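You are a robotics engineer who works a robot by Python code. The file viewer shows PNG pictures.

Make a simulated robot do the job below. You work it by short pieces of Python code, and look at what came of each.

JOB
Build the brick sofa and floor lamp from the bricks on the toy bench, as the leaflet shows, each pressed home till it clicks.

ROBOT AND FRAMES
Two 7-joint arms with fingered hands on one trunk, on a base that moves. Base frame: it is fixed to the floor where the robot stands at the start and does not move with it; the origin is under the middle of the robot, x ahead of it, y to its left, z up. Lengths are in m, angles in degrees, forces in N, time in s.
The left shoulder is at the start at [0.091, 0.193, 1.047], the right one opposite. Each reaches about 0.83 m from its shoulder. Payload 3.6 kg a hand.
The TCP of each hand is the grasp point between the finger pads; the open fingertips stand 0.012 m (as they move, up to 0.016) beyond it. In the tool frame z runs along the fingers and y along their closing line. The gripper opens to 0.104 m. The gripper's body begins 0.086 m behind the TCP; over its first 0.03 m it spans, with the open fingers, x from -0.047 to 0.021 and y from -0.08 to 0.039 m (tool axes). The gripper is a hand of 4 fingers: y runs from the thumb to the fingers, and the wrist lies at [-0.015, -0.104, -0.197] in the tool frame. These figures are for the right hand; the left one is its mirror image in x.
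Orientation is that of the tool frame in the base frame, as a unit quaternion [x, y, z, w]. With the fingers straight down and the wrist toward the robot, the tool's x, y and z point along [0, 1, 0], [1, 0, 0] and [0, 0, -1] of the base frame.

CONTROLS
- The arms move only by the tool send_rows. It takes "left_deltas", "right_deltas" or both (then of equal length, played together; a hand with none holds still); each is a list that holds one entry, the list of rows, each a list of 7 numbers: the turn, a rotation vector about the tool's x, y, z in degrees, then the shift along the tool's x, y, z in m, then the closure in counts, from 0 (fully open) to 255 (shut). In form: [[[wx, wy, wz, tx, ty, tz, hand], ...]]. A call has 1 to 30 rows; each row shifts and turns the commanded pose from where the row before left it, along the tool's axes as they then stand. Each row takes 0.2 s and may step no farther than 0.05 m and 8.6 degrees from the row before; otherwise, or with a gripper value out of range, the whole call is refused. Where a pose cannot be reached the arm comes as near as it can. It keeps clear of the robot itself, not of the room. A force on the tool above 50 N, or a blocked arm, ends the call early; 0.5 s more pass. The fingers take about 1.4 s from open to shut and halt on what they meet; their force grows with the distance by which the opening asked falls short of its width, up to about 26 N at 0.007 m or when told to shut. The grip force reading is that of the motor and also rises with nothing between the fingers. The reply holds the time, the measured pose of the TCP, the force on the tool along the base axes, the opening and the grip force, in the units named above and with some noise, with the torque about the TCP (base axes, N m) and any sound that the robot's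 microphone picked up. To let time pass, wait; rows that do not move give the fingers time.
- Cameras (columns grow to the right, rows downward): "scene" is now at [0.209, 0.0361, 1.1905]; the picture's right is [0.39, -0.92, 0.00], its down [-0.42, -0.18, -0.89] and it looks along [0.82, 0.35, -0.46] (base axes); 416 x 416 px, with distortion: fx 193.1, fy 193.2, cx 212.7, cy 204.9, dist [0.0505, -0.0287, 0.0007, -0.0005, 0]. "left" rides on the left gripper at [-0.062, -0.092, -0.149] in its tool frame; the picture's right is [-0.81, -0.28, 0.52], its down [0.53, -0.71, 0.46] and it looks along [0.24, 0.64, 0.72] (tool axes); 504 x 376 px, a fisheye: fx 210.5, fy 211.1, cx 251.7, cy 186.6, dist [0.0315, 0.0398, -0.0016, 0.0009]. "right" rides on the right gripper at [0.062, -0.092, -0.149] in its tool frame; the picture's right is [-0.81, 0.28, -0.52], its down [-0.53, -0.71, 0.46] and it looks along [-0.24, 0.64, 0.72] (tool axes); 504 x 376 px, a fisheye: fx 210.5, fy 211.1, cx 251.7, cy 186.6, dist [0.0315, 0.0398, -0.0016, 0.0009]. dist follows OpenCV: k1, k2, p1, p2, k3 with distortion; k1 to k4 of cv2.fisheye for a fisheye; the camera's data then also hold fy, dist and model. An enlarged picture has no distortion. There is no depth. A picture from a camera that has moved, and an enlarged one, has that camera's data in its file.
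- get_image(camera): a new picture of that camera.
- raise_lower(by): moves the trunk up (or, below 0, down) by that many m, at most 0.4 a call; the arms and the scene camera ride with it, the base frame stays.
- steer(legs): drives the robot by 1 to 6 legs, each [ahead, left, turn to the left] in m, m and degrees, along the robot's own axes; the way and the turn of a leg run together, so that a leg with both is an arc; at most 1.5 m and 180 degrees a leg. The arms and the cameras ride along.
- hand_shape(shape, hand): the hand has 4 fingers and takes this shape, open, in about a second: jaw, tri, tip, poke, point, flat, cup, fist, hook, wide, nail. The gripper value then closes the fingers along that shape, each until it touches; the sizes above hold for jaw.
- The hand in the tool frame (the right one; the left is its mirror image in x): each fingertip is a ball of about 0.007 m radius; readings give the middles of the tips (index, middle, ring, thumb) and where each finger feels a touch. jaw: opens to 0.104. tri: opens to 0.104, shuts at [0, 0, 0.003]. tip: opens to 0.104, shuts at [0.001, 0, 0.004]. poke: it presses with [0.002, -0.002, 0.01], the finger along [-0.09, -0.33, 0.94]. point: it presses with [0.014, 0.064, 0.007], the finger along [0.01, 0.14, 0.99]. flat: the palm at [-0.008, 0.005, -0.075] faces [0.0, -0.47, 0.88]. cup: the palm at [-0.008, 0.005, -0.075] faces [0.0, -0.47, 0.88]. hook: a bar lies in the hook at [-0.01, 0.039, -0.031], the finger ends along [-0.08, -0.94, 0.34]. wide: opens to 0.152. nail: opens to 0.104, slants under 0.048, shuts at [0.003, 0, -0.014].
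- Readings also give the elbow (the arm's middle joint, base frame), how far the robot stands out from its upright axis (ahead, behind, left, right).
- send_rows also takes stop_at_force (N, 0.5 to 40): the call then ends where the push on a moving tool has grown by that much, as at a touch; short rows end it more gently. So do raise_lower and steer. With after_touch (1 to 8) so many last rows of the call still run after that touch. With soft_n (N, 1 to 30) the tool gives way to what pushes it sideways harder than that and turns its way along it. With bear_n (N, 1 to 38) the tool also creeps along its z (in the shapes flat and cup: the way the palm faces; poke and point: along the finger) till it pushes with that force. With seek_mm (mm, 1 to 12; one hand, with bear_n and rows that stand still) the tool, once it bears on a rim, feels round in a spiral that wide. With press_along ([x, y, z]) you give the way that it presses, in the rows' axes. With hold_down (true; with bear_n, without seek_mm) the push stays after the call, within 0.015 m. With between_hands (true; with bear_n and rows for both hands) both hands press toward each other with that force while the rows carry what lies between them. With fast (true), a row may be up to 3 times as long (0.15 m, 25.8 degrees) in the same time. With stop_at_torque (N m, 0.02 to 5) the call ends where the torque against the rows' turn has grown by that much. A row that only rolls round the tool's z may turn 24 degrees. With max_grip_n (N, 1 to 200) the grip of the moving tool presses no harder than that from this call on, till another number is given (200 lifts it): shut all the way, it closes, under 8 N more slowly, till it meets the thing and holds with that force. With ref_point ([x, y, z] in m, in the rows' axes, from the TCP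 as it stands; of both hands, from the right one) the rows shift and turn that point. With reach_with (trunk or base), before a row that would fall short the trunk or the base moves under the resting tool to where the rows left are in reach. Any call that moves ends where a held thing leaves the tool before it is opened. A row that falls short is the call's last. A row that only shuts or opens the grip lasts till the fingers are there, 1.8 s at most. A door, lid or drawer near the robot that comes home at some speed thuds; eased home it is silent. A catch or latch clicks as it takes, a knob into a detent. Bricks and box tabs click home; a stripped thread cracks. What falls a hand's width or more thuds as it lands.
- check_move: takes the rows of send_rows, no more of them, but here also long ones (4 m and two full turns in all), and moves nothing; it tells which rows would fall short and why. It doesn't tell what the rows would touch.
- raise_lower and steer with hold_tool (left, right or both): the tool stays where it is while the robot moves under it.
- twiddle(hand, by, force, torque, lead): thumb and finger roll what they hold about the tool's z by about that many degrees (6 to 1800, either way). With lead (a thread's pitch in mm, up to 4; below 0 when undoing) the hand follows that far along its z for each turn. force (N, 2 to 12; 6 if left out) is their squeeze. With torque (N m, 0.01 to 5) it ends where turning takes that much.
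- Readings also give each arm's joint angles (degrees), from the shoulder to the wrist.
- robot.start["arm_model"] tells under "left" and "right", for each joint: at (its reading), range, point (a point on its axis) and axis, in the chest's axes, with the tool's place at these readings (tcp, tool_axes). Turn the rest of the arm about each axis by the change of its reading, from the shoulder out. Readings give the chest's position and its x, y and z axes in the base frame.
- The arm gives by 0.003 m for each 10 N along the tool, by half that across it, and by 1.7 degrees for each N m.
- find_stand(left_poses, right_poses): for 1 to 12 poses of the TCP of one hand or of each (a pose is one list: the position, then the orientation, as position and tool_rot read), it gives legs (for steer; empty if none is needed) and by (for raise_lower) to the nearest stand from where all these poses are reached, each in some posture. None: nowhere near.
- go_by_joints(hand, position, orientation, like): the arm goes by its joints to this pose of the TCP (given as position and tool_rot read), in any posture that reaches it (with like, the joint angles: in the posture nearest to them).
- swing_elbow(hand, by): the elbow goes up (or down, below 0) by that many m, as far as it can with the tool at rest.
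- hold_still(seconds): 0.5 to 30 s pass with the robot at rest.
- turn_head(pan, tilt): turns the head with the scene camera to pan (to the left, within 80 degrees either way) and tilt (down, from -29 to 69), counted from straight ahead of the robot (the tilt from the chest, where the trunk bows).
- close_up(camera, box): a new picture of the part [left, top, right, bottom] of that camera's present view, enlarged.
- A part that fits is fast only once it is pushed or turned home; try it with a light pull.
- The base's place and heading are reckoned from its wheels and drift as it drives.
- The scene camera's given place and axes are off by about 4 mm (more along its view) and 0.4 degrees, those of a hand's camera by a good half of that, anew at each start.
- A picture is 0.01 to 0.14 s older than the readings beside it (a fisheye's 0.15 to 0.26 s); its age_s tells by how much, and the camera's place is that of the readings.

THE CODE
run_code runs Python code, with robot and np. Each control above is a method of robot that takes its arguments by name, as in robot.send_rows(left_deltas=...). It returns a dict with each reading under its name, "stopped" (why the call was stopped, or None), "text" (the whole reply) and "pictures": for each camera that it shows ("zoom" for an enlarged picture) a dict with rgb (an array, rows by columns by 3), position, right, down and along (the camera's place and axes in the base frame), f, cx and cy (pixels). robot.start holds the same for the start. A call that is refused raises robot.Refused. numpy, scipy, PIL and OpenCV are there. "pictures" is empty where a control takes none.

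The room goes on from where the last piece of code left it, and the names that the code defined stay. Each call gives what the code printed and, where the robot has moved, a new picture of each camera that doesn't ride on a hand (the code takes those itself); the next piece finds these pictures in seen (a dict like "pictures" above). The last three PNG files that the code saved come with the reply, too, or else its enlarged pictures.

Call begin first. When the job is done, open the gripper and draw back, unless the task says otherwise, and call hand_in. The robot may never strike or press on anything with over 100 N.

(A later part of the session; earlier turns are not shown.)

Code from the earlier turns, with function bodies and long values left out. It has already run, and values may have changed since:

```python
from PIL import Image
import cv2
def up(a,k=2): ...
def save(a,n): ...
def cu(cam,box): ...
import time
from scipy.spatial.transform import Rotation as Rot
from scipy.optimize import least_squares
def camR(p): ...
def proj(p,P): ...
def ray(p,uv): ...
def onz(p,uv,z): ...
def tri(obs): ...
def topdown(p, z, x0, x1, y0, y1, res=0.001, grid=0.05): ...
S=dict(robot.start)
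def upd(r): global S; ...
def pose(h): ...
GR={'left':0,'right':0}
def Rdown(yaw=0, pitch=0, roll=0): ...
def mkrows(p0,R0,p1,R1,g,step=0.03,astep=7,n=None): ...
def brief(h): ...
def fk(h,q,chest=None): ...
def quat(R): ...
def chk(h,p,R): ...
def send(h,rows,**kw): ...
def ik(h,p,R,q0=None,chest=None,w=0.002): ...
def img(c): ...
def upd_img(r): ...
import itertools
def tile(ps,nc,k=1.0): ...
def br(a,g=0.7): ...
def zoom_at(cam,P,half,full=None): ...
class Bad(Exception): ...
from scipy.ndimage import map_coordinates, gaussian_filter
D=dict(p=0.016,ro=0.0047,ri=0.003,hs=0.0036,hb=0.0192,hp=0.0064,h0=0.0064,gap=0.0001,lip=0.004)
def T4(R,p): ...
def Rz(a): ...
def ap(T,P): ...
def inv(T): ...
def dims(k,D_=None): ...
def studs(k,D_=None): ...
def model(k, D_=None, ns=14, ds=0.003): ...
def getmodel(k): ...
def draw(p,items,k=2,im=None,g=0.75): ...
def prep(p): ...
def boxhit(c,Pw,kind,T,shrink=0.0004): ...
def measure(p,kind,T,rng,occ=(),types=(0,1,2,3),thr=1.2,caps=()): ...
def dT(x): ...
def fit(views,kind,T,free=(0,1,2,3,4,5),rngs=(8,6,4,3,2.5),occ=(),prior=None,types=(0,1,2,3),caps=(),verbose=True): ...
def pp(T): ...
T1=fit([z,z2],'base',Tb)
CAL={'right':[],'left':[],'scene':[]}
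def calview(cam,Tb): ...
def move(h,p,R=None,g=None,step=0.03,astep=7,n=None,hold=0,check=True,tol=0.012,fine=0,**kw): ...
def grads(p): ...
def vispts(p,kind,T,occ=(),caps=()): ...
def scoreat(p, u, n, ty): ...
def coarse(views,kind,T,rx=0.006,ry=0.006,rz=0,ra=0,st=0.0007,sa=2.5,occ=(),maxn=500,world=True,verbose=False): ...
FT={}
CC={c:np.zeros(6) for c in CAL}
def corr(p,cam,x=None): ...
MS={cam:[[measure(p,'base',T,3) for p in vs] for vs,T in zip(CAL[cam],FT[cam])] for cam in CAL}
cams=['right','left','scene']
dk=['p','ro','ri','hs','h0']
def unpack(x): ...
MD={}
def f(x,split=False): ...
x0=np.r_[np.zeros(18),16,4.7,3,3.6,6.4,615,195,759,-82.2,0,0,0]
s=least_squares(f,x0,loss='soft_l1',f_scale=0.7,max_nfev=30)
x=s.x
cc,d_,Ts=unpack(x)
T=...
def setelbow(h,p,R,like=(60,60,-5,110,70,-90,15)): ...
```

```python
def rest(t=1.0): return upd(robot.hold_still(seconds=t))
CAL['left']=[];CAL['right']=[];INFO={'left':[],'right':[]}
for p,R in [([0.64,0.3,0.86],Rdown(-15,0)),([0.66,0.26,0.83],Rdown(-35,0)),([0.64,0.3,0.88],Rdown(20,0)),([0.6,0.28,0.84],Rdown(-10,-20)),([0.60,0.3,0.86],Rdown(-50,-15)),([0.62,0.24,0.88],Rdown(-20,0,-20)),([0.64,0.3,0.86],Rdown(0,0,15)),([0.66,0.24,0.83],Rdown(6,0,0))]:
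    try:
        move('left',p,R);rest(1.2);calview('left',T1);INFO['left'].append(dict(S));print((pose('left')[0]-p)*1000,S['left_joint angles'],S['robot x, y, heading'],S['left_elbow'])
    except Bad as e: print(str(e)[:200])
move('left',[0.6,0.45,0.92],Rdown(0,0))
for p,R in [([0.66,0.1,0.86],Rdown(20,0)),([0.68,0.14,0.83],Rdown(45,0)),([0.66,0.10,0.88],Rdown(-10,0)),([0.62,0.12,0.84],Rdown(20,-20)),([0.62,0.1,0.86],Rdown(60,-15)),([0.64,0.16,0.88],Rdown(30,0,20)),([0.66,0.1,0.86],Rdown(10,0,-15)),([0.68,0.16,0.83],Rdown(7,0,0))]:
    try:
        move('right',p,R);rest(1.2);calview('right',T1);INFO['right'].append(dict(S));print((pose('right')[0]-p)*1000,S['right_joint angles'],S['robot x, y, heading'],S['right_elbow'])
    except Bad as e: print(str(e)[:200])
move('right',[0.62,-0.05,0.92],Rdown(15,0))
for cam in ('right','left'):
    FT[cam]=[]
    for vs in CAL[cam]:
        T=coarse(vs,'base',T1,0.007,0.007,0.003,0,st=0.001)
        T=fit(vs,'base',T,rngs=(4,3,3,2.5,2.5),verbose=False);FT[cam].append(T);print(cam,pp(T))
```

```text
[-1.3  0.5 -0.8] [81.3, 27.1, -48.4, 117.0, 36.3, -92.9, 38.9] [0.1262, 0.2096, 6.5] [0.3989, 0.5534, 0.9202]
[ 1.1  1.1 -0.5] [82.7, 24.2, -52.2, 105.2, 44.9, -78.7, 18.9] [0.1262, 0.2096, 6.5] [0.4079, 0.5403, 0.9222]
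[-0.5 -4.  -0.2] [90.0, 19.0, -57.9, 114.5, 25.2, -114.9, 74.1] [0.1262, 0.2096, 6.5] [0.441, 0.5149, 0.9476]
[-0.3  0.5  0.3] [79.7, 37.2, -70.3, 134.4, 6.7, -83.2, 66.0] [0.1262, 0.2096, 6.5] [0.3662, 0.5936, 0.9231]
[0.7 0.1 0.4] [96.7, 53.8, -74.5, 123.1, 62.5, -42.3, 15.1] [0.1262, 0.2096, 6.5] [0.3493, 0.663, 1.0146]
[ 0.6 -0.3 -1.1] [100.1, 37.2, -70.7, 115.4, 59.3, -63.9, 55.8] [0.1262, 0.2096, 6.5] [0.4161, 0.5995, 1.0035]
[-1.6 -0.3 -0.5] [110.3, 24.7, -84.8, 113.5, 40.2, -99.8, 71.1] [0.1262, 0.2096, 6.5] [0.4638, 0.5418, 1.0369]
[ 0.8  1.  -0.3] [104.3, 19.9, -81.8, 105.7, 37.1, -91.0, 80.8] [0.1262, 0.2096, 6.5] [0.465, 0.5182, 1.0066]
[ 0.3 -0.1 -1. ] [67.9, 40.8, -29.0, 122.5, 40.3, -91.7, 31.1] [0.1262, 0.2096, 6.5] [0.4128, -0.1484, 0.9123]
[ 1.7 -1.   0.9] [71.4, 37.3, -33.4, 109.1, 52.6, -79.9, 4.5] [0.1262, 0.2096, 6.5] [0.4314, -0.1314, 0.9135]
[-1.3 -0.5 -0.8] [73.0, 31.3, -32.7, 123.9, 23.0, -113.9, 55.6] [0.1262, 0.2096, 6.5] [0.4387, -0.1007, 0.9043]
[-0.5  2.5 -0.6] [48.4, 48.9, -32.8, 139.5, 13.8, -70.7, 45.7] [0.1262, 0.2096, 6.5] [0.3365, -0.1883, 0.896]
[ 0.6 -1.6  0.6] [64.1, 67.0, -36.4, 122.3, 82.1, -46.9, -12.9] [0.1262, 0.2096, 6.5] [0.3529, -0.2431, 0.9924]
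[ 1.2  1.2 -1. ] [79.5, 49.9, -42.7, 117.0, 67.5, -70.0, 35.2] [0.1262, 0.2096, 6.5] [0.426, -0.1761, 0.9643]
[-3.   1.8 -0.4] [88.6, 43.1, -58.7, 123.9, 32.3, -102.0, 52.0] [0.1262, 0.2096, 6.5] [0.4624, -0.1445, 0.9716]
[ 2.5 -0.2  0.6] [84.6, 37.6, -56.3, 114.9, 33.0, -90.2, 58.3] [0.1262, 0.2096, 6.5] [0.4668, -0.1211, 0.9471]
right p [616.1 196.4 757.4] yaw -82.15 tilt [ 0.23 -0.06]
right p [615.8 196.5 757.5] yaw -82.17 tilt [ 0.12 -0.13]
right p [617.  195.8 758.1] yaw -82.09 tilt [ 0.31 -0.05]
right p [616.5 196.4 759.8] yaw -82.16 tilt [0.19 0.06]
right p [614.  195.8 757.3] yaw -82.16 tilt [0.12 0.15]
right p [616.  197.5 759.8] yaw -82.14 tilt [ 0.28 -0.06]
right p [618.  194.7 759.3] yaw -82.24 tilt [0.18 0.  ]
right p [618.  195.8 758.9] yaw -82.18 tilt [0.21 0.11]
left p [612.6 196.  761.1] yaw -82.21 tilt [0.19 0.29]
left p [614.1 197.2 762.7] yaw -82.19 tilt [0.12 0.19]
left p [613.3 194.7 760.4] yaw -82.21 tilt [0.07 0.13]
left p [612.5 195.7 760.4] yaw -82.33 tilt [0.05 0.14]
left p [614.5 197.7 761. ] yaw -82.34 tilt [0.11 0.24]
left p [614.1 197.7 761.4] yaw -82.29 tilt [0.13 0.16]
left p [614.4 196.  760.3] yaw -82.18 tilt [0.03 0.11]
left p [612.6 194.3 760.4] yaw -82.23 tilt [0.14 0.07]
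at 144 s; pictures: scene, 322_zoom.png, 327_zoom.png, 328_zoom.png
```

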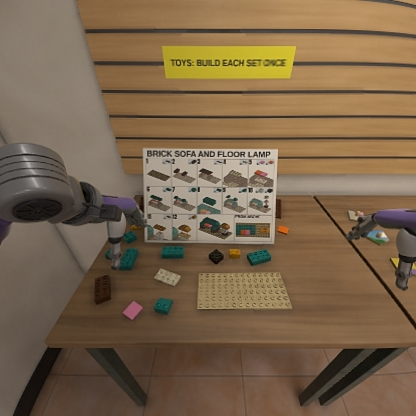

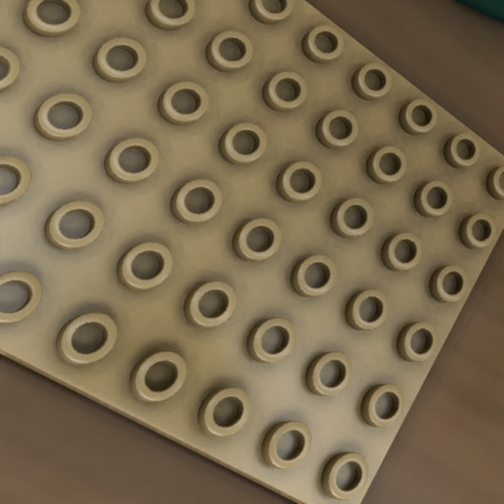

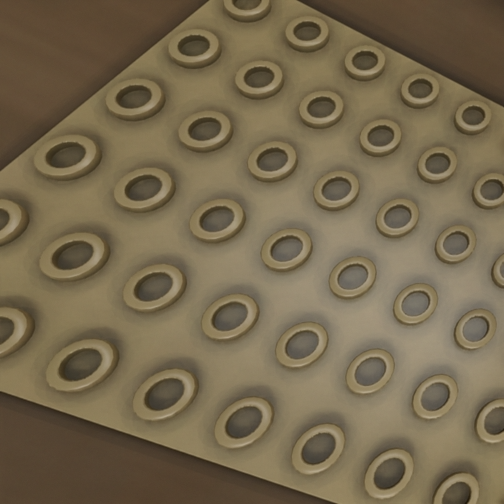

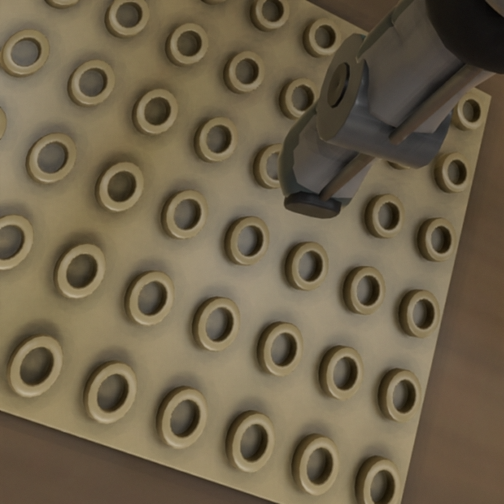

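```python
def fitdims(sets,kind,keys,rng=2.5):
    # sets: list of (views,T); alternating GN on dims with free poses
    for it in range(3):
        ms=[[measure(p,kind,T,rng) for p in vs] for vs,T in sets];cache={}
        def f(x):
            key=tuple(x[:len(keys)])
            if key not in cache:
                d=dict(D);d.update({k:v*1e-3 for k,v in zip(keys,key)});cache[key]=model(kind,d)[0]
            P=cache[key];o=[]
            for j,((vs,T),m) in enumerate(zip(sets,ms)):
                y=x[len(keys)+6*j:][:6];Tj=T@dT(np.r_[y[:3]*1e-3,np.radians(y[3:])])
                o+=[((proj(p,ap(Tj,P[i]))-u)*n).sum(1)*w for p,(i,u,n,w) in zip(vs,m) if len(i)]
            return np.concatenate(o)
        s=least_squares(f,np.r_[[D[k]*1e3 for k in keys],np.zeros(6*len(sets))],loss='cauchy',f_scale=0.6,max_nfev=8);x=s.x
        D.update({k:round(float(v)*1e-3,6) for k,v in zip(keys,x)})
        sets=[(vs,T@dT(np.r_[x[len(keys)+6*j:][:3]*1e-3,np.radians(x[len(keys)+6*j:][3:6])])) for j,(vs,T) in enumerate(sets)]
        print(D,np.median(np.abs(s.fun)))
    return sets
t0=time.time()
_=fitdims([(CAL[c][i],FT[c][i]) for c,i in[('right',0),('right',3),('right',4),('left',3),('left',4),('scene',0),('scene',3)]],'base',['ro','ri','hs','h0','gap'])
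for cam in cams: FT[cam]=[fit(vs,'base',T,rngs=(3,2.5,2),verbose=False) for vs,T in zip(CAL[cam],FT[cam])]
def camT(p): 
    U,_,Vt=np.linalg.svd(camR(p).T);return T4(U@Vt,p['position'])
def f(x,show=False):
    Tp=T4(Rz(x[21]),x[18:21]*1e-3);o=[]
    for i,c in enumerate(cams):
        for vs,T in zip(CAL[c],FT[c]):
            Tc=camT(vs[0]);Tcp=inv(Tc)@T;Tcp[:3,3]*=x[22]
            E=inv(Tp)@camT(corr(vs[0],c,x[6*i:6*i+6]))@Tcp
            r=np.r_[E[:3,3]*1e3,np.degrees(Rot.from_matrix(E[:3,:3]).as_rotvec())]
            if show: print(c,r.round(2))
            o.append(r*[1,1,1,4,4,8])
    return np.concatenate(o+[x[:18]*np.tile([.03,.03,.03,.3,.3,.3],3)])
s=least_squares(f,np.r_[np.zeros(18),615,195,759,-82.2,1]);x=s.x;f(x,True);print(x[:18].reshape(3,6),x[18:],time.time()-t0)
```

```text
{'p': 0.016, 'ro': 0.004515, 'ri': 0.002885, 'hs': 0.004141, 'hb': 0.0192, 'hp': 0.0064, 'h0': 0.00587, 'gap': 0.000233, 'lip': 0.004} 0.15786115564177372
{'p': 0.016, 'ro': 0.004518, 'ri': 0.002886, 'hs': 0.004147, 'hb': 0.0192, 'hp': 0.0064, 'h0': 0.005859, 'gap': 0.000235, 'lip': 0.004} 0.15453947737535662
{'p': 0.016, 'ro': 0.004518, 'ri': 0.002886, 'hs': 0.004147, 'hb': 0.0192, 'hp': 0.0064, 'h0': 0.005859, 'gap': 0.000235, 'lip': 0.004} 0.15420007695196597
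right [-0.25 -0.37 -0.96 -0.    0.01  0.01]
right [-0.17  0.13 -0.72  0.11  0.13 -0.01]
right [-0.17 -0.49 -0.41  0.05 -0.02  0.07]
right [-0.09 -0.33  0.87 -0.03 -0.01  0.  ]
right [ 0.39 -1.07 -1.2  -0.02 -0.06 -0.02]
right [-0.65  0.1   0.72 -0.04  0.03 -0.02]
right [ 1.13  0.88  1.35  0.09 -0.02 -0.03]
right [ 0.48  0.66  0.59 -0.01 -0.08 -0.02]
left [ 0.13 -0.97 -0.2  -0.06 -0.06  0.04]
left [-0.13 -0.16  1.42  0.02 -0.02  0.05]
left [-0.32  0.27 -0.8   0.01  0.02  0.02]
left [ 0.29 -0.29  0.17 -0.08 -0.02 -0.07]
left [-0.06 -0.18  0.55  0.04 -0.03 -0.03]
left [-0.92  0.54  0.61  0.02 -0.03 -0.08]
left [-0.79  1.4  -1.3   0.04 -0.    0.06]
left [ 0.65 -0.51 -0.64 -0.03  0.05 -0.01]
scene [ 0.    0.09 -0.1  -0.04 -0.    0.  ]
scene [ 0.56 -0.47 -0.06  0.03 -0.05  0.03]
scene [-0.13  0.58 -0.12  0.05  0.04  0.03]
scene [ 0.06  0.18  0.23 -0.02 -0.01 -0.01]
[[ 1.4041  1.3043 -2.1502  0.0168  0.1769  0.0821]
 [ 0.8681 -2.6655  2.483  -0.0722 -0.0006  0.1404]
 [-6.3442  0.9197 -0.8351 -0.0857 -0.1668 -0.1957]] [616.1325 194.2779 759.6502 -82.2966   1.0031] 8.375906705856323
at 144 s; pictures: none, as the robot has not moved
```

```python
s=least_squares(lambda y:f(np.r_[y,1.0]),x[:22]);x=s.x;print(x[:18].reshape(3,6),x[18:],np.sqrt(np.mean(s.fun**2)))
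for i,c in enumerate(cams): CC[c]=x[6*i:6*i+6].copy()
OBJ={'base':('base',T4(Rz(x[21]),x[18:21]*1e-3))};ZT=x[20]*1e-3
def img(c): return corr(robot.get_image(camera=c)['pictures'][c],c)
def cu(cam,box): return corr(robot.close_up(camera=cam,box=[float(v) for v in box])['pictures']['zoom'],cam)
move('left',[0.5,0.62,0.98],Rdown(0,0));upd(robot.turn_head(pan=12,tilt=32));rest()
zs=cu('scene',[90,190,340,400]);print(zs['rgb'].shape)
save(br(topdown(zs,ZT+0.01,0.47,0.95,-0.05,0.68,0.0005)),'t.png')
```

```text
[[ 1.1291  1.3537 -1.7289  0.0174  0.176   0.0824]
 [ 1.0933 -2.5864  2.905  -0.0714 -0.0001  0.1402]
 [-6.1597  1.4702  0.387  -0.0848 -0.1668 -0.1958]] [615.9966 194.3009 759.9477 -82.2965] 0.45425419771245357
(416, 416, 3)
at 148 s; pictures: scene, t.png
```

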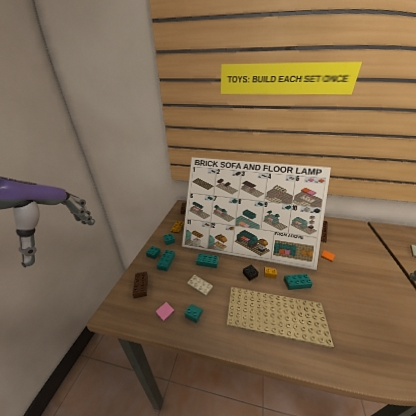

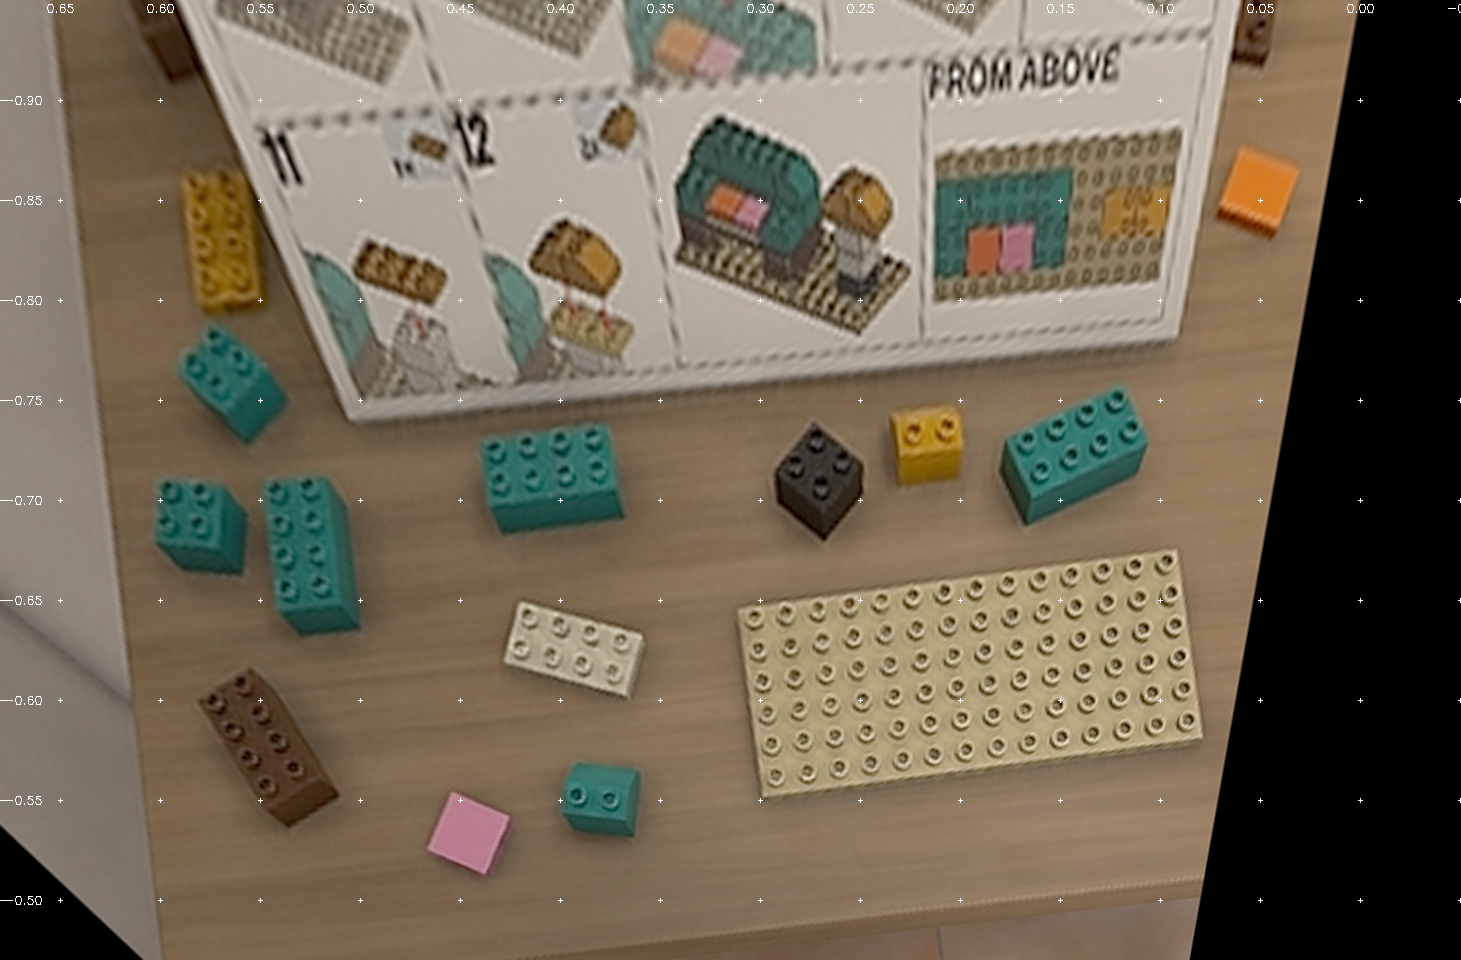

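```python
init={'brownA':('b24',0.576,0.545,30),'pink':('tile',0.536,0.447,-20),'tslopeA':('slope',0.552,0.379,-5),'cream':('p24',0.627,0.394,-105),
'tealA':('b24',0.672,0.526,7),'teal2A':('b22',0.686,0.58,0),'teal2B':('b22',0.757,0.563,45),'tealB':('b24',0.710,0.404,-83),'black':('b22',0.71,0.27,45),
'yslopeA':('slope',0.731,0.217,5),'tealC':('b24',0.723,0.143,-65),'yplate':('p24',0.834,0.571,7),'orange':('tile',0.858,0.052,-20)}
def flat(x,y,a,z=None): return T4(Rz(a),[x,y,ZT if z is None else z])
full=img('scene');ims=[];VS={}
for nme,(k,x_,y_,a) in init.items():
    T=flat(x_,y_,a);v=zoom_at('scene',T[:3,3]+[0,0,0.01],24,full)
    T=coarse([v],k,T,0.008,0.008,0,10,st=0.001);T=fit([v],k,T,free=(0,1,5),rngs=(5,4,3,2.5),verbose=False);OBJ[nme]=(k,T);print(nme,pp(T));ims.append(draw(v,[(k,T)],1)[58:358,58:358]);VS[nme]=v
save(tile(ims,5,1.2),'h.png')
```

```text
brownA p [575.3 544.4 759.9] yaw 31.74 tilt [0. 0.]
pink p [535.1 447.  759.9] yaw -23.25 tilt [0. 0.]
tslopeA p [553.1 378.8 759.9] yaw -6.68 tilt [0. 0.]
cream p [627.8 394.2 759.9] yaw -105.14 tilt [0. 0.]
tealA p [671.  523.1 759.9] yaw 6.49 tilt [0. 0.]
teal2A p [685.6 578.4 759.9] yaw -4.77 tilt [0. 0.]
teal2B p [756.4 562.4 759.9] yaw 48.19 tilt [0. 0.]
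tealB p [709.3 402.5 759.9] yaw -82.34 tilt [0. 0.]
black p [708.1 270.1 759.9] yaw 50.46 tilt [0. 0.]
yslopeA p [731.5 216.7 759.9] yaw 7.64 tilt [0. 0.]
tealC p [721.2 143.4 759.9] yaw -64.95 tilt [0. 0.]
yplate p [833.9 571.  759.9] yaw 7.29 tilt [0. 0.]
orange p [859.9  48.6 759.9] yaw -20.45 tilt [0. 0.]
at 148 s; pictures: h.png
```

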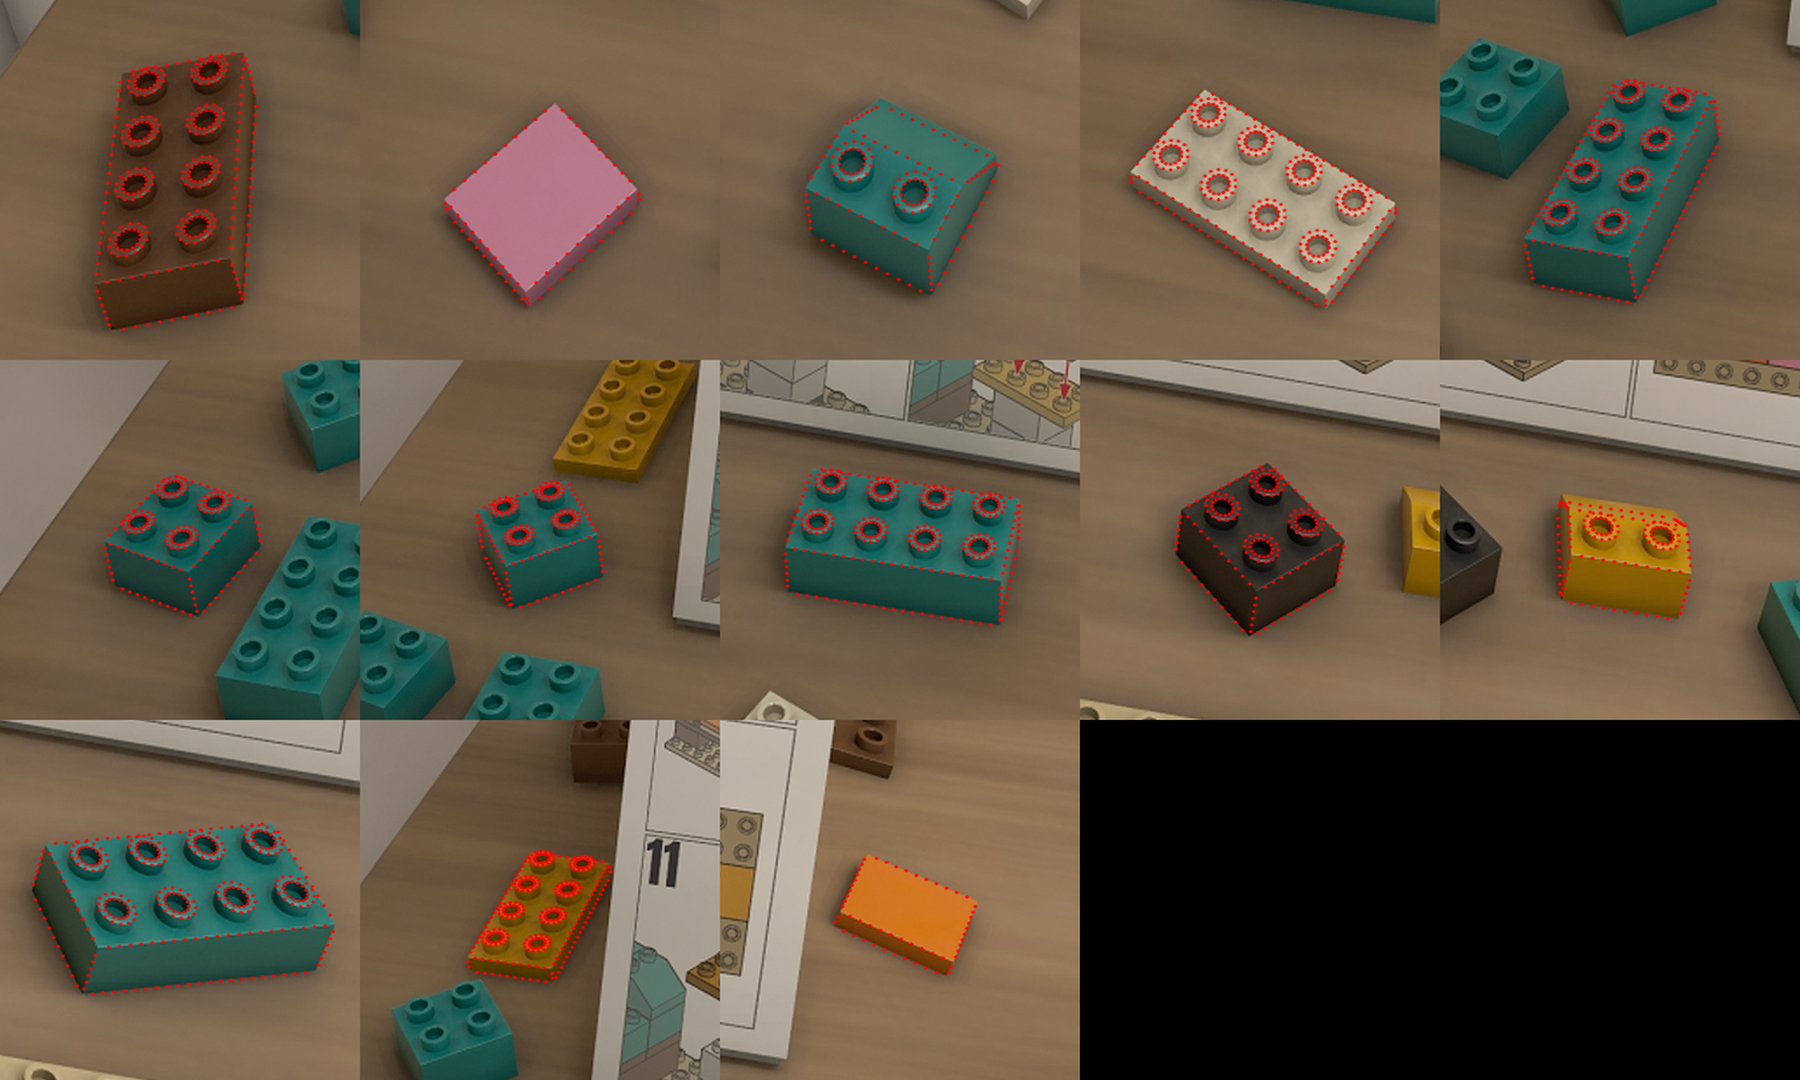

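```python
D['lip']=0.0062
D0=dict(D)
_=fitdims([([VS[n]],OBJ[n][1]) for n in('brownA','tealA','tealB','tealC')],'b24',['hb','hs','gap'])
_=fitdims([([VS[n]],OBJ[n][1]) for n in('cream','yplate')],'p24',['hp'])
_=fitdims([([VS[n]],OBJ[n][1]) for n in('tslopeA','yslopeA')],'slope',['lip'])
move('left',[0.55,0.55,0.88],Rdown(0,0))
for sh in('tip','nail','tri'):
    upd(robot.hand_shape(shape=sh,hand='left'));GR['left']=0
    for g in(0,100,150,175,200,255):
        send('left',[[0,0,0,0,0,0,g]]);rest(0.5);print(sh,g,S['left_grip_width'],S['left_fingertips'],S['left_grasp_force'])
```

```text
{'p': 0.016, 'ro': 0.004518, 'ri': 0.002886, 'hs': 0.004271, 'hb': 0.018799, 'hp': 0.0064, 'h0': 0.005859, 'gap': 0.000311, 'lip': 0.0062} 0.12031768968091847
{'p': 0.016, 'ro': 0.004518, 'ri': 0.002886, 'hs': 0.004278, 'hb': 0.018785, 'hp': 0.0064, 'h0': 0.005859, 'gap': 0.000312, 'lip': 0.0062} 0.12252316935655527
{'p': 0.016, 'ro': 0.004518, 'ri': 0.002886, 'hs': 0.004277, 'hb': 0.018785, 'hp': 0.0064, 'h0': 0.005859, 'gap': 0.000312, 'lip': 0.0062} 0.1213279627671871
{'p': 0.016, 'ro': 0.004518, 'ri': 0.002886, 'hs': 0.004277, 'hb': 0.018785, 'hp': 0.005886, 'h0': 0.005859, 'gap': 0.000312, 'lip': 0.0062} 0.13694440662195131
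{'p': 0.016, 'ro': 0.004518, 'ri': 0.002886, 'hs': 0.004277, 'hb': 0.018785, 'hp': 0.005871, 'h0': 0.005859, 'gap': 0.000312, 'lip': 0.0062} 0.12775527788208071
{'p': 0.016, 'ro': 0.004518, 'ri': 0.002886, 'hs': 0.004277, 'hb': 0.018785, 'hp': 0.005871, 'h0': 0.005859, 'gap': 0.000312, 'lip': 0.0062} 0.12686430273001492
{'p': 0.016, 'ro': 0.004518, 'ri': 0.002886, 'hs': 0.004277, 'hb': 0.018785, 'hp': 0.005871, 'h0': 0.005859, 'gap': 0.000312, 'lip': 0.00647} 0.1515332468607244
{'p': 0.016, 'ro': 0.004518, 'ri': 0.002886, 'hs': 0.004277, 'hb': 0.018785, 'hp': 0.005871, 'h0': 0.005859, 'gap': 0.000312, 'lip': 0.006398} 0.14961645639220136
{'p': 0.016, 'ro': 0.004518, 'ri': 0.002886, 'hs': 0.004277, 'hb': 0.018785, 'hp': 0.005871, 'h0': 0.005859, 'gap': 0.000312, 'lip': 0.006401} 0.14895558760081068
tip 0 0.1039 [[-0.0015, 0.0575, 0.0016], [0.0092, -0.0032, -0.0469], [0.0251, -0.0072, -0.0549], [0.0006, -0.0608, 0.0021]] 0.0
tip 100 0.0614 [[-0.0001, 0.0379, 0.0046], [0.0092, -0.0032, -0.0469], [0.0251, -0.0069, -0.0562], [0.0002, -0.0394, 0.0026]] 0.2
tip 150 0.0412 [[-0.0008, 0.0279, 0.0042], [0.0092, -0.0032, -0.0469], [0.0251, -0.0069, -0.0562], [-0.0001, -0.0299, 0.0025]] 0.0
tip 175 0.0319 [[0.0005, 0.0238, 0.0044], [0.0092, -0.0032, -0.0469], [0.0245, -0.0069, -0.0562], [-0.0001, -0.0236, 0.0033]] 0.1
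tip 200 0.0215 [[0.0, 0.0182, 0.0046], [0.0092, -0.0032, -0.0469], [0.0245, -0.0069, -0.0562], [0.0007, -0.0191, 0.0031]] 0.1
tip 255 0.0002 [[-0.0033, 0.0041, 0.0041], [0.0088, -0.0042, -0.0526], [0.0247, -0.0074, -0.0619], [0.0012, -0.0052, 0.0021]] 25.8
nail 0 0.1035 [[0.0, 0.0582, 0.0019], [0.0099, -0.0047, -0.0471], [0.0251, -0.0071, -0.0549], [-0.0001, -0.0589, 0.0024]] 0.0
nail 100 0.0625 [[0.0005, 0.0381, -0.0029], [0.0092, -0.0036, -0.047], [0.0245, -0.007, -0.0558], [0.0004, -0.0406, -0.004]] 0.0
nail 150 0.0431 [[-0.0015, 0.029, -0.0145], [0.0092, -0.0036, -0.047], [0.0245, -0.007, -0.0558], [-0.002, -0.0287, -0.0148]] 0.0
nail 175 0.0332 [[-0.0017, 0.0234, -0.0146], [0.0092, -0.0036, -0.047], [0.0245, -0.007, -0.0558], [-0.0013, -0.0245, -0.0147]] 0.0
nail 200 0.0217 [[-0.0021, 0.0178, -0.0129], [0.0092, -0.0036, -0.047], [0.0245, -0.007, -0.0558], [-0.0019, -0.0191, -0.0155]] 0.0
nail 255 0.0003 [[-0.005, 0.0036, -0.014], [0.0087, -0.0035, -0.0503], [0.0248, -0.0071, -0.0582], [-0.0005, -0.0057, -0.0162]] 26.1
tri 0 0.1031 [[-0.0079, 0.0546, 0.0041], [0.0086, 0.0599, 0.0039], [0.0252, -0.0069, -0.0551], [-0.0003, -0.0586, 0.0018]] 0.0
tri 100 0.0636 [[-0.0077, 0.0389, 0.0047], [0.0097, 0.0386, 0.0042], [0.0252, -0.0069, -0.0551], [0.0005, -0.0392, 0.0024]] 0.1
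tri 150 0.0432 [[-0.0083, 0.0279, 0.0039], [0.0088, 0.0295, 0.0045], [0.0251, -0.0075, -0.0559], [0.0, -0.0289, 0.0022]] 0.1
tri 175 0.0332 [[-0.0083, 0.0234, 0.0049], [0.0088, 0.0226, 0.0041], [0.0253, -0.0076, -0.055], [-0.0001, -0.0246, 0.0033]] 0.1
tri 200 0.022 [[-0.0094, 0.0177, 0.0041], [0.01, 0.0175, 0.0042], [0.0251, -0.007, -0.0543], [-0.0001, -0.0189, 0.0031]] 0.0
tri 255 0.0 [[-0.0108, 0.0026, 0.0039], [0.0089, -0.0008, 0.002], [0.0247, -0.0072, -0.0617], [-0.0012, 0.0003, 0.0012]] 26.0
at 183 s; pictures: scene
```

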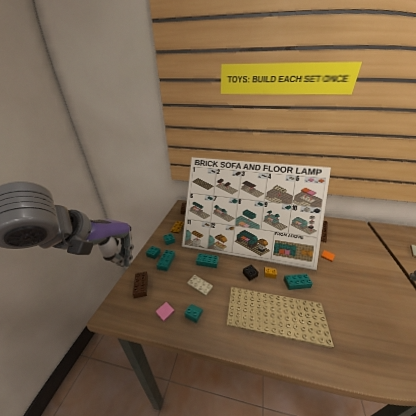

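```python
move('left',[0.62,0.5,0.93],Rdown(-50,0),g=0);upd(robot.turn_head(pan=30,tilt=15))
ims=[]
for sh in('tri','tip','nail'):
    upd(robot.hand_shape(shape=sh,hand='left'));GR['left']=0
    send('left',[[0,0,0,0,0,0,176]]);rest(1)
    p,R=pose('left');v=zoom_at('scene',p+[0,0,0.02],30);im=br(up(v['rgb'],1.4),0.6)
    for y_ in(-0.016,0.016):
        for z_ in(0,0.01): 
            u=proj(v,p+R@[0,y_,z_])*1.4;cv2.circle(im,(int(u[0]),int(u[1])),3,(255,0,0),-1)
    ims.append(im)
    v=zoom_at('left',p,50);ims.append(br(up(v['rgb'],1.4*416/504),0.6))
save(tile([ims[i] for i in(0,2,4,1,3,5)],3,1),'h.png')
```

```text
at 199 s; pictures: scene, h.png
```

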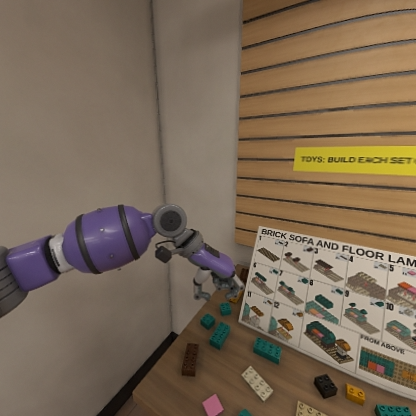

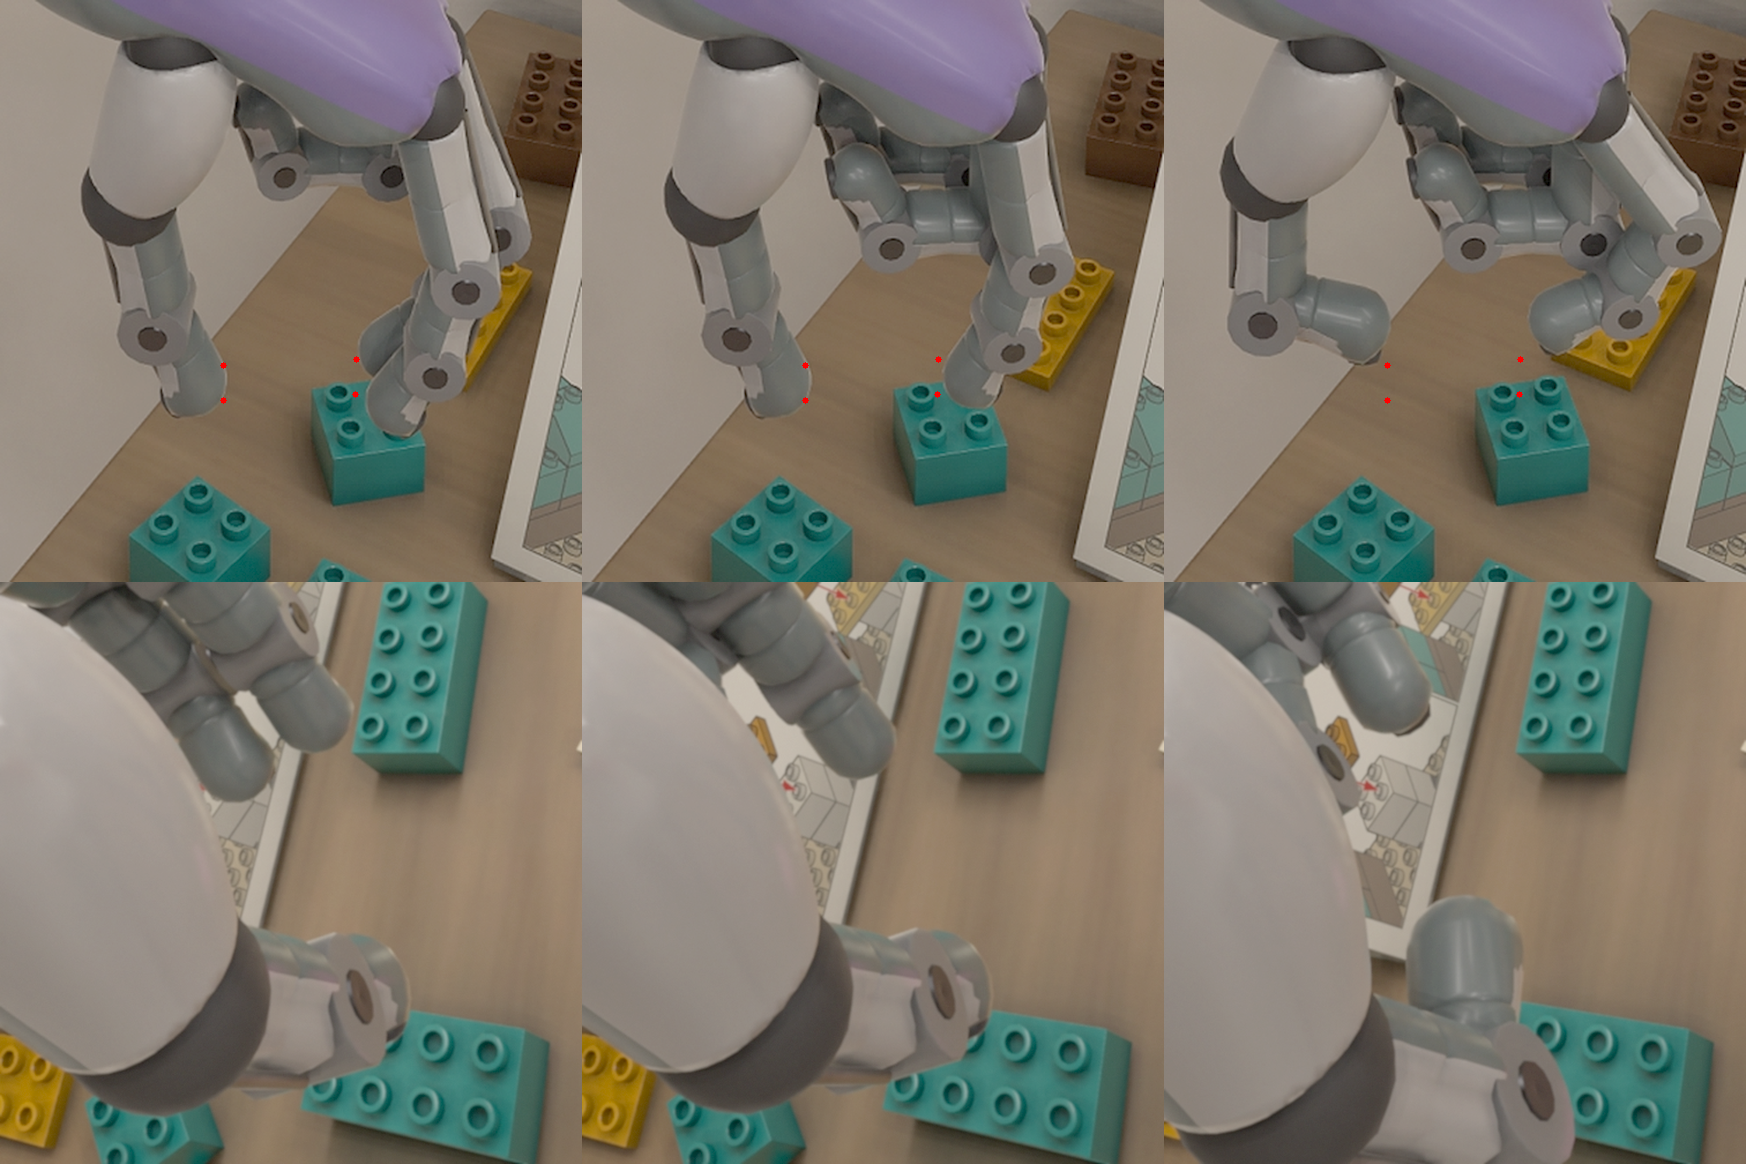

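```python
D.update(hb=0.0188,hp=0.00587,h0=0.00587,hs=0.00422,gap=0.00028,lip=0.0062)
HB,HP=0.0192,0.0064
def handcaps(h):
    p,R=pose(h);tips=np.array(S[h+'_fingertips']);c=[]
    for i,t in enumerate(tips):
        if t[2]<-0.03: continue
        sg=-1 if i==3 else 1
        k=t+[0,sg*0.009,-0.014] if S[h+'_shape']!='nail' else t+[0,sg*0.022,-0.003]
        k2=np.array([t[0],sg*(abs(t[1])+0.016 if S[h+'_shape']!='wide' else 0.05),-0.04])
        c+=[(p+R@t,p+R@k,0.009),(p+R@k,p+R@k2,0.010)]
        if i==3: c.append((p+R@k2,p+R@np.array([0,-0.04,-0.085]),0.015))
    return c
def fitm(views,parts,T,free=(0,1,2,3,4,5),rngs=(5,4,3,2.5,2),occ=(),prior=None,caps=(),verbose=True,tag=''):
    free=list(free);T0=T.copy();x=np.zeros(len(free))
    def mk(x): y=np.zeros(6);y[free]=x;y[:3]*=1e-3;y[3:]=np.radians(y[3:]);return T0@dT(y)
    for rng in rngs:
        Tc=mk(x);ms=[]
        for p in views:
            Ps=[];us=[];ns=[];ws=[]
            for j,(k,Tl) in enumerate(parts):
                oc=list(occ)+[(k2,Tc@T2) for j2,(k2,T2) in enumerate(parts) if j2!=j]
                i,u,n,w=measure(p,k,Tc@Tl,rng,oc,caps=caps,types=(0,1,2,3) if (j==0) else (0,1,2));Ps.append(ap(Tl,getmodel(k)[0][i]));us.append(u);ns.append(n);ws.append(w)
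            ms.append([np.concatenate(a) for a in(Ps,us,ns,ws)])
        def f(x):
            T=mk(x);r=[((proj(p,ap(T,P))-u)*n).sum(1)*w for p,(P,u,n,w) in zip(views,ms) if len(P)]
            return np.concatenate(r+([x*np.array(prior)[free]] if prior is not None else [x*1e-3]))
        s=least_squares(f,x,loss='cauchy',f_scale=max(0.6,rng/4));x=s.x
    r=s.fun[:-len(x)]
    if verbose: print(' ',tag,'n',[len(m[0]) for m in ms],'med %.2f inl %.2f'%(np.median(np.abs(r)),(np.abs(r)<1).mean()),'dx',x.round(2))
    return mk(x)
I4=np.eye(4)
def W2G(w): return int(np.clip(round(255*(1-w/0.104)),0,255))
def shape(h,sh,w=None):
    if S[h+'_shape']!=sh: upd(robot.hand_shape(shape=sh,hand=h));GR[h]=0
    if w is not None: grip(h,W2G(w) if sh!='wide' else int(255*(1-w/0.152)))
def grip(h,g,n=1,**kw): return send(h,[[0,0,0,0,0,0,int(g)]]*n,**kw)
def look(h,name,half=45,r=0.005,ra=5,free=(0,1,2,5),show=True,cam=None):
    cam=cam or h;k,T=OBJ[name];v=zoom_at(cam,T[:3,3]+[0,0,0.01],half)
    T=coarse([v],k,T,r,r,0,ra,st=0.0008,verbose=True);T=fitm([v],[(k,I4)],T,free=free,caps=handcaps(h),prior=[0,0,3,0,0,0],tag=name);OBJ[name]=(k,T);print(name,pp(T))
    if show: save(draw(v,[(k,T)],1.5),'look.png')
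    return v
def yawof(T): return np.degrees(np.arctan2(T[1,0],T[0,0]))
upd(robot.turn_head(pan=12,tilt=38))
shape('left','tri',0.06)
T=OBJ['brownA'][1];ya=yawof(T)-90
move('left',T[:3,3]+[0,0,0.06],Rdown(ya),fine=1);rest();brief('left');print(S['left_joint angles'],S['left_elbow'])
v=look('left','brownA',55)
print(chk('left',[0.604,0.289,0.80],Rdown(-82.3)))
```

```text
left p [0.5766 0.5435 0.8188] yaw -58.2 z [ 0.003 -0.003 -1.   ] F [0.0, -0.5, -0.7] w 0.0606 gf 0.1 t 206.4 stop: None
[92.7, 74.2, -68.9, 101.1, 107.9, -56.3, -48.6] [0.2553, 0.7093, 1.0501]
coarse 0.07 -5.0 [ 2.4  2.4 -0. ]
  brownA n [13] med 0.36 inl 0.92 dx [ 0.08 -0.46  0.03 -0.57]
brownA p [576.3 547.3 760. ] yaw 26.17 tilt [0. 0.]
every row is in reach
left fingertips at the last pose, as now bent (base frame): [[0.599, 0.252, 0.795], [0.616, 0.254, 0.795], [0.626, 0.3, 0.855], [0.597, 0.327, 0.796]]
at 206 s; pictures: scene, look.png
```

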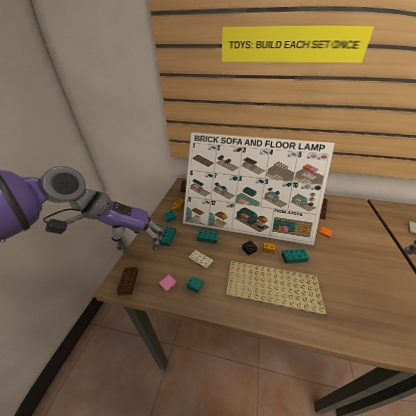

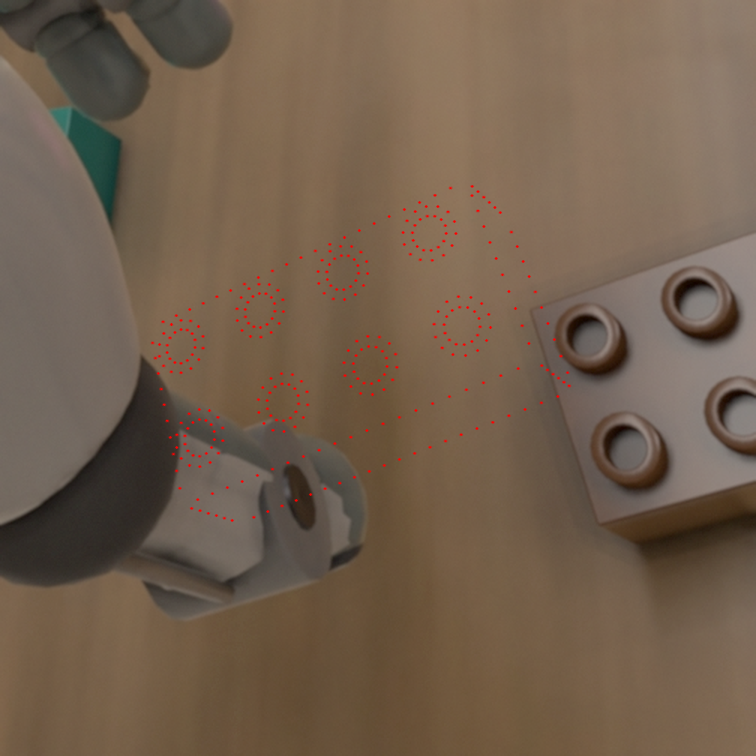

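```python
print(S['text'])
full=img('scene');a=zoom_at('scene',[0.56,0.53,0.78],55,full);b=img('left')
save(br(tile([a,b],2,1.8)),'h.png')
save(br(topdown(a,ZT+0.01,0.45,0.75,0.33,0.68,0.0005)),'t.png')
```

```text
clock: 206.4
left_position: [0.5766, 0.5435, 0.8188]
left_tool_rot: [0.962, 0.274, 0.001, 0.002]
left_contact_force: [0.0, -0.5, -0.7]
left_mean force: [-0.24, 0.13, 0.08]
left_wrist_torque: [0.0, 0.02, 0.01]
left_grip_width: 0.0606
left_grasp_force: 0.1
left_shape: tri
left_fingertips: [[-0.0086, 0.0372, 0.0036], [0.0093, 0.0368, 0.0041], [0.0247, -0.0074, -0.0561], [0.0002, -0.0379, 0.0032]]
left_joint angles: [92.7, 74.2, -68.9, 101.1, 107.9, -56.3, -48.6]
left_elbow: [0.2553, 0.7093, 1.0501]
right_position: [0.621, -0.0501, 0.921]
right_tool_rot: [0.608, 0.794, 0.004, 0.0]
right_contact_force: [-1.1, 0.2, -0.2]
right_mean force: [0.11, 0.08, -0.02]
right_wrist_torque: [-0.02, -0.01, 0.02]
right_grip_width: 0.1038
right_grasp_force: 0.2
right_shape: jaw
right_fingertips: [[0.0058, 0.0581, 0.0033], [-0.0108, 0.0584, 0.0038], [-0.0277, 0.0592, 0.0003], [-0.0004, -0.0588, 0.0022]]
right_joint angles: [74.6, 87.8, -37.0, 128.1, 71.4, -63.1, 35.3]
right_elbow: [0.2996, -0.2809, 1.0922]
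trunk travel left (down, up): [-0.329, 0.207]
robot x, y, heading: [0.1262, 0.2096, 6.5]
stands out: [0.539, 0.278, 0.552, 0.571]
chest position: [0.1915, 0.2134, 1.1094]
chest axes: [[0.8359, 0.096, -0.5405], [-0.1141, 0.9935, 0.0], [0.5369, 0.0616, 0.8414]]
head pan, tilt: [12.1, 38.0]
at 206 s; pictures: h.png, t.png
```

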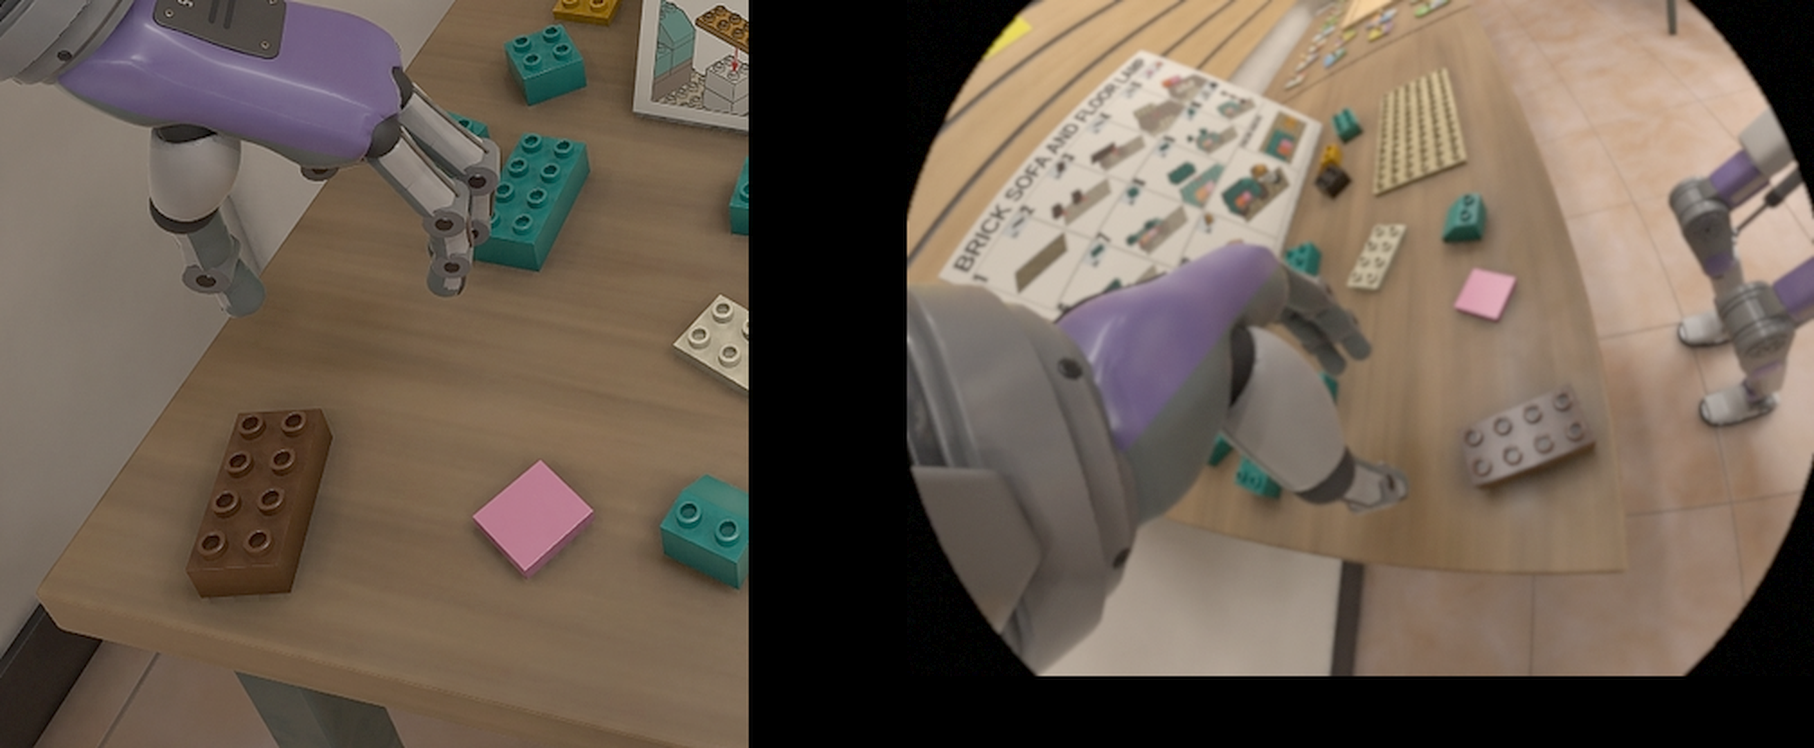

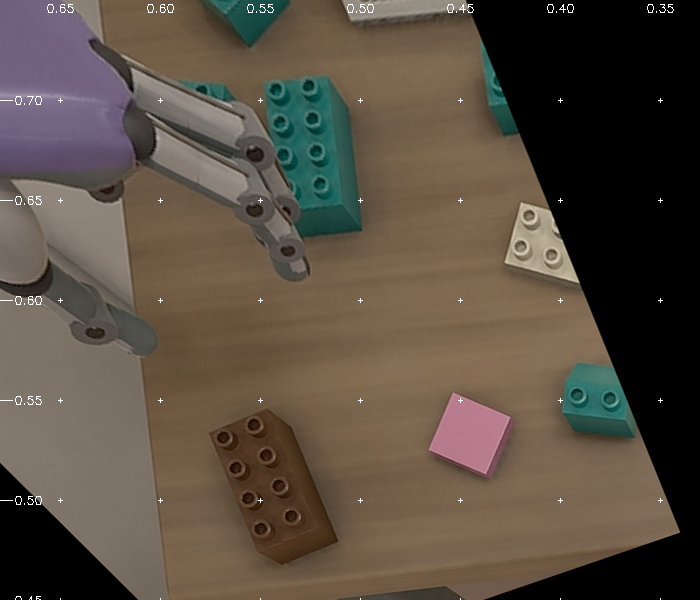

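```python
import os,glob
fl=sorted(glob.glob('*'),key=os.path.getmtime);print(fl[-45:])
fl2=[f_ for f_ in fl if 'scene' in f_][-6:]
for f_ in fl2:
    im=Image.open(f_);print(f_,im.info)
```

```text
['now.json', 'printed.txt', 'l.png', 'l1.png', 'l2.png', 'l3.png', 'look.png', 'pics', 'h.png', 't.png']
at 206 s; pictures: none, as the robot has not moved
```

```python
fl=sorted(glob.glob('pics/*scene*'));print(fl[-12:])
print(Image.open(fl[-1]).info)
save(tile([np.array(Image.open(f_).convert('RGB'))[200:416,60:300] for f_ in fl[-9:]],3,2),'h.png')
```

```text
['pics/400_scene.json', 'pics/400_scene.png', 'pics/407_scene.json', 'pics/407_scene.png', 'pics/414_scene.json', 'pics/414_scene.png', 'pics/418_scene.json', 'pics/418_scene.png', 'pics/429_scene.json', 'pics/429_scene.png', 'pics/430_scene.json', 'pics/430_scene.png']
{}
Traceback (most recent call last):
  File "code40", line 4, in <module>
    save(tile([np.array(Image.open(f_).convert('RGB'))[200:416,60:300] for f_ in fl[-9:]],3,2),'h.png')
                        ~~~~~~~~~~^^^^
PIL.UnidentifiedImageError: cannot identify image file 'pics/414_scene.json'
at 206 s; pictures: none, as the robot has not moved
```

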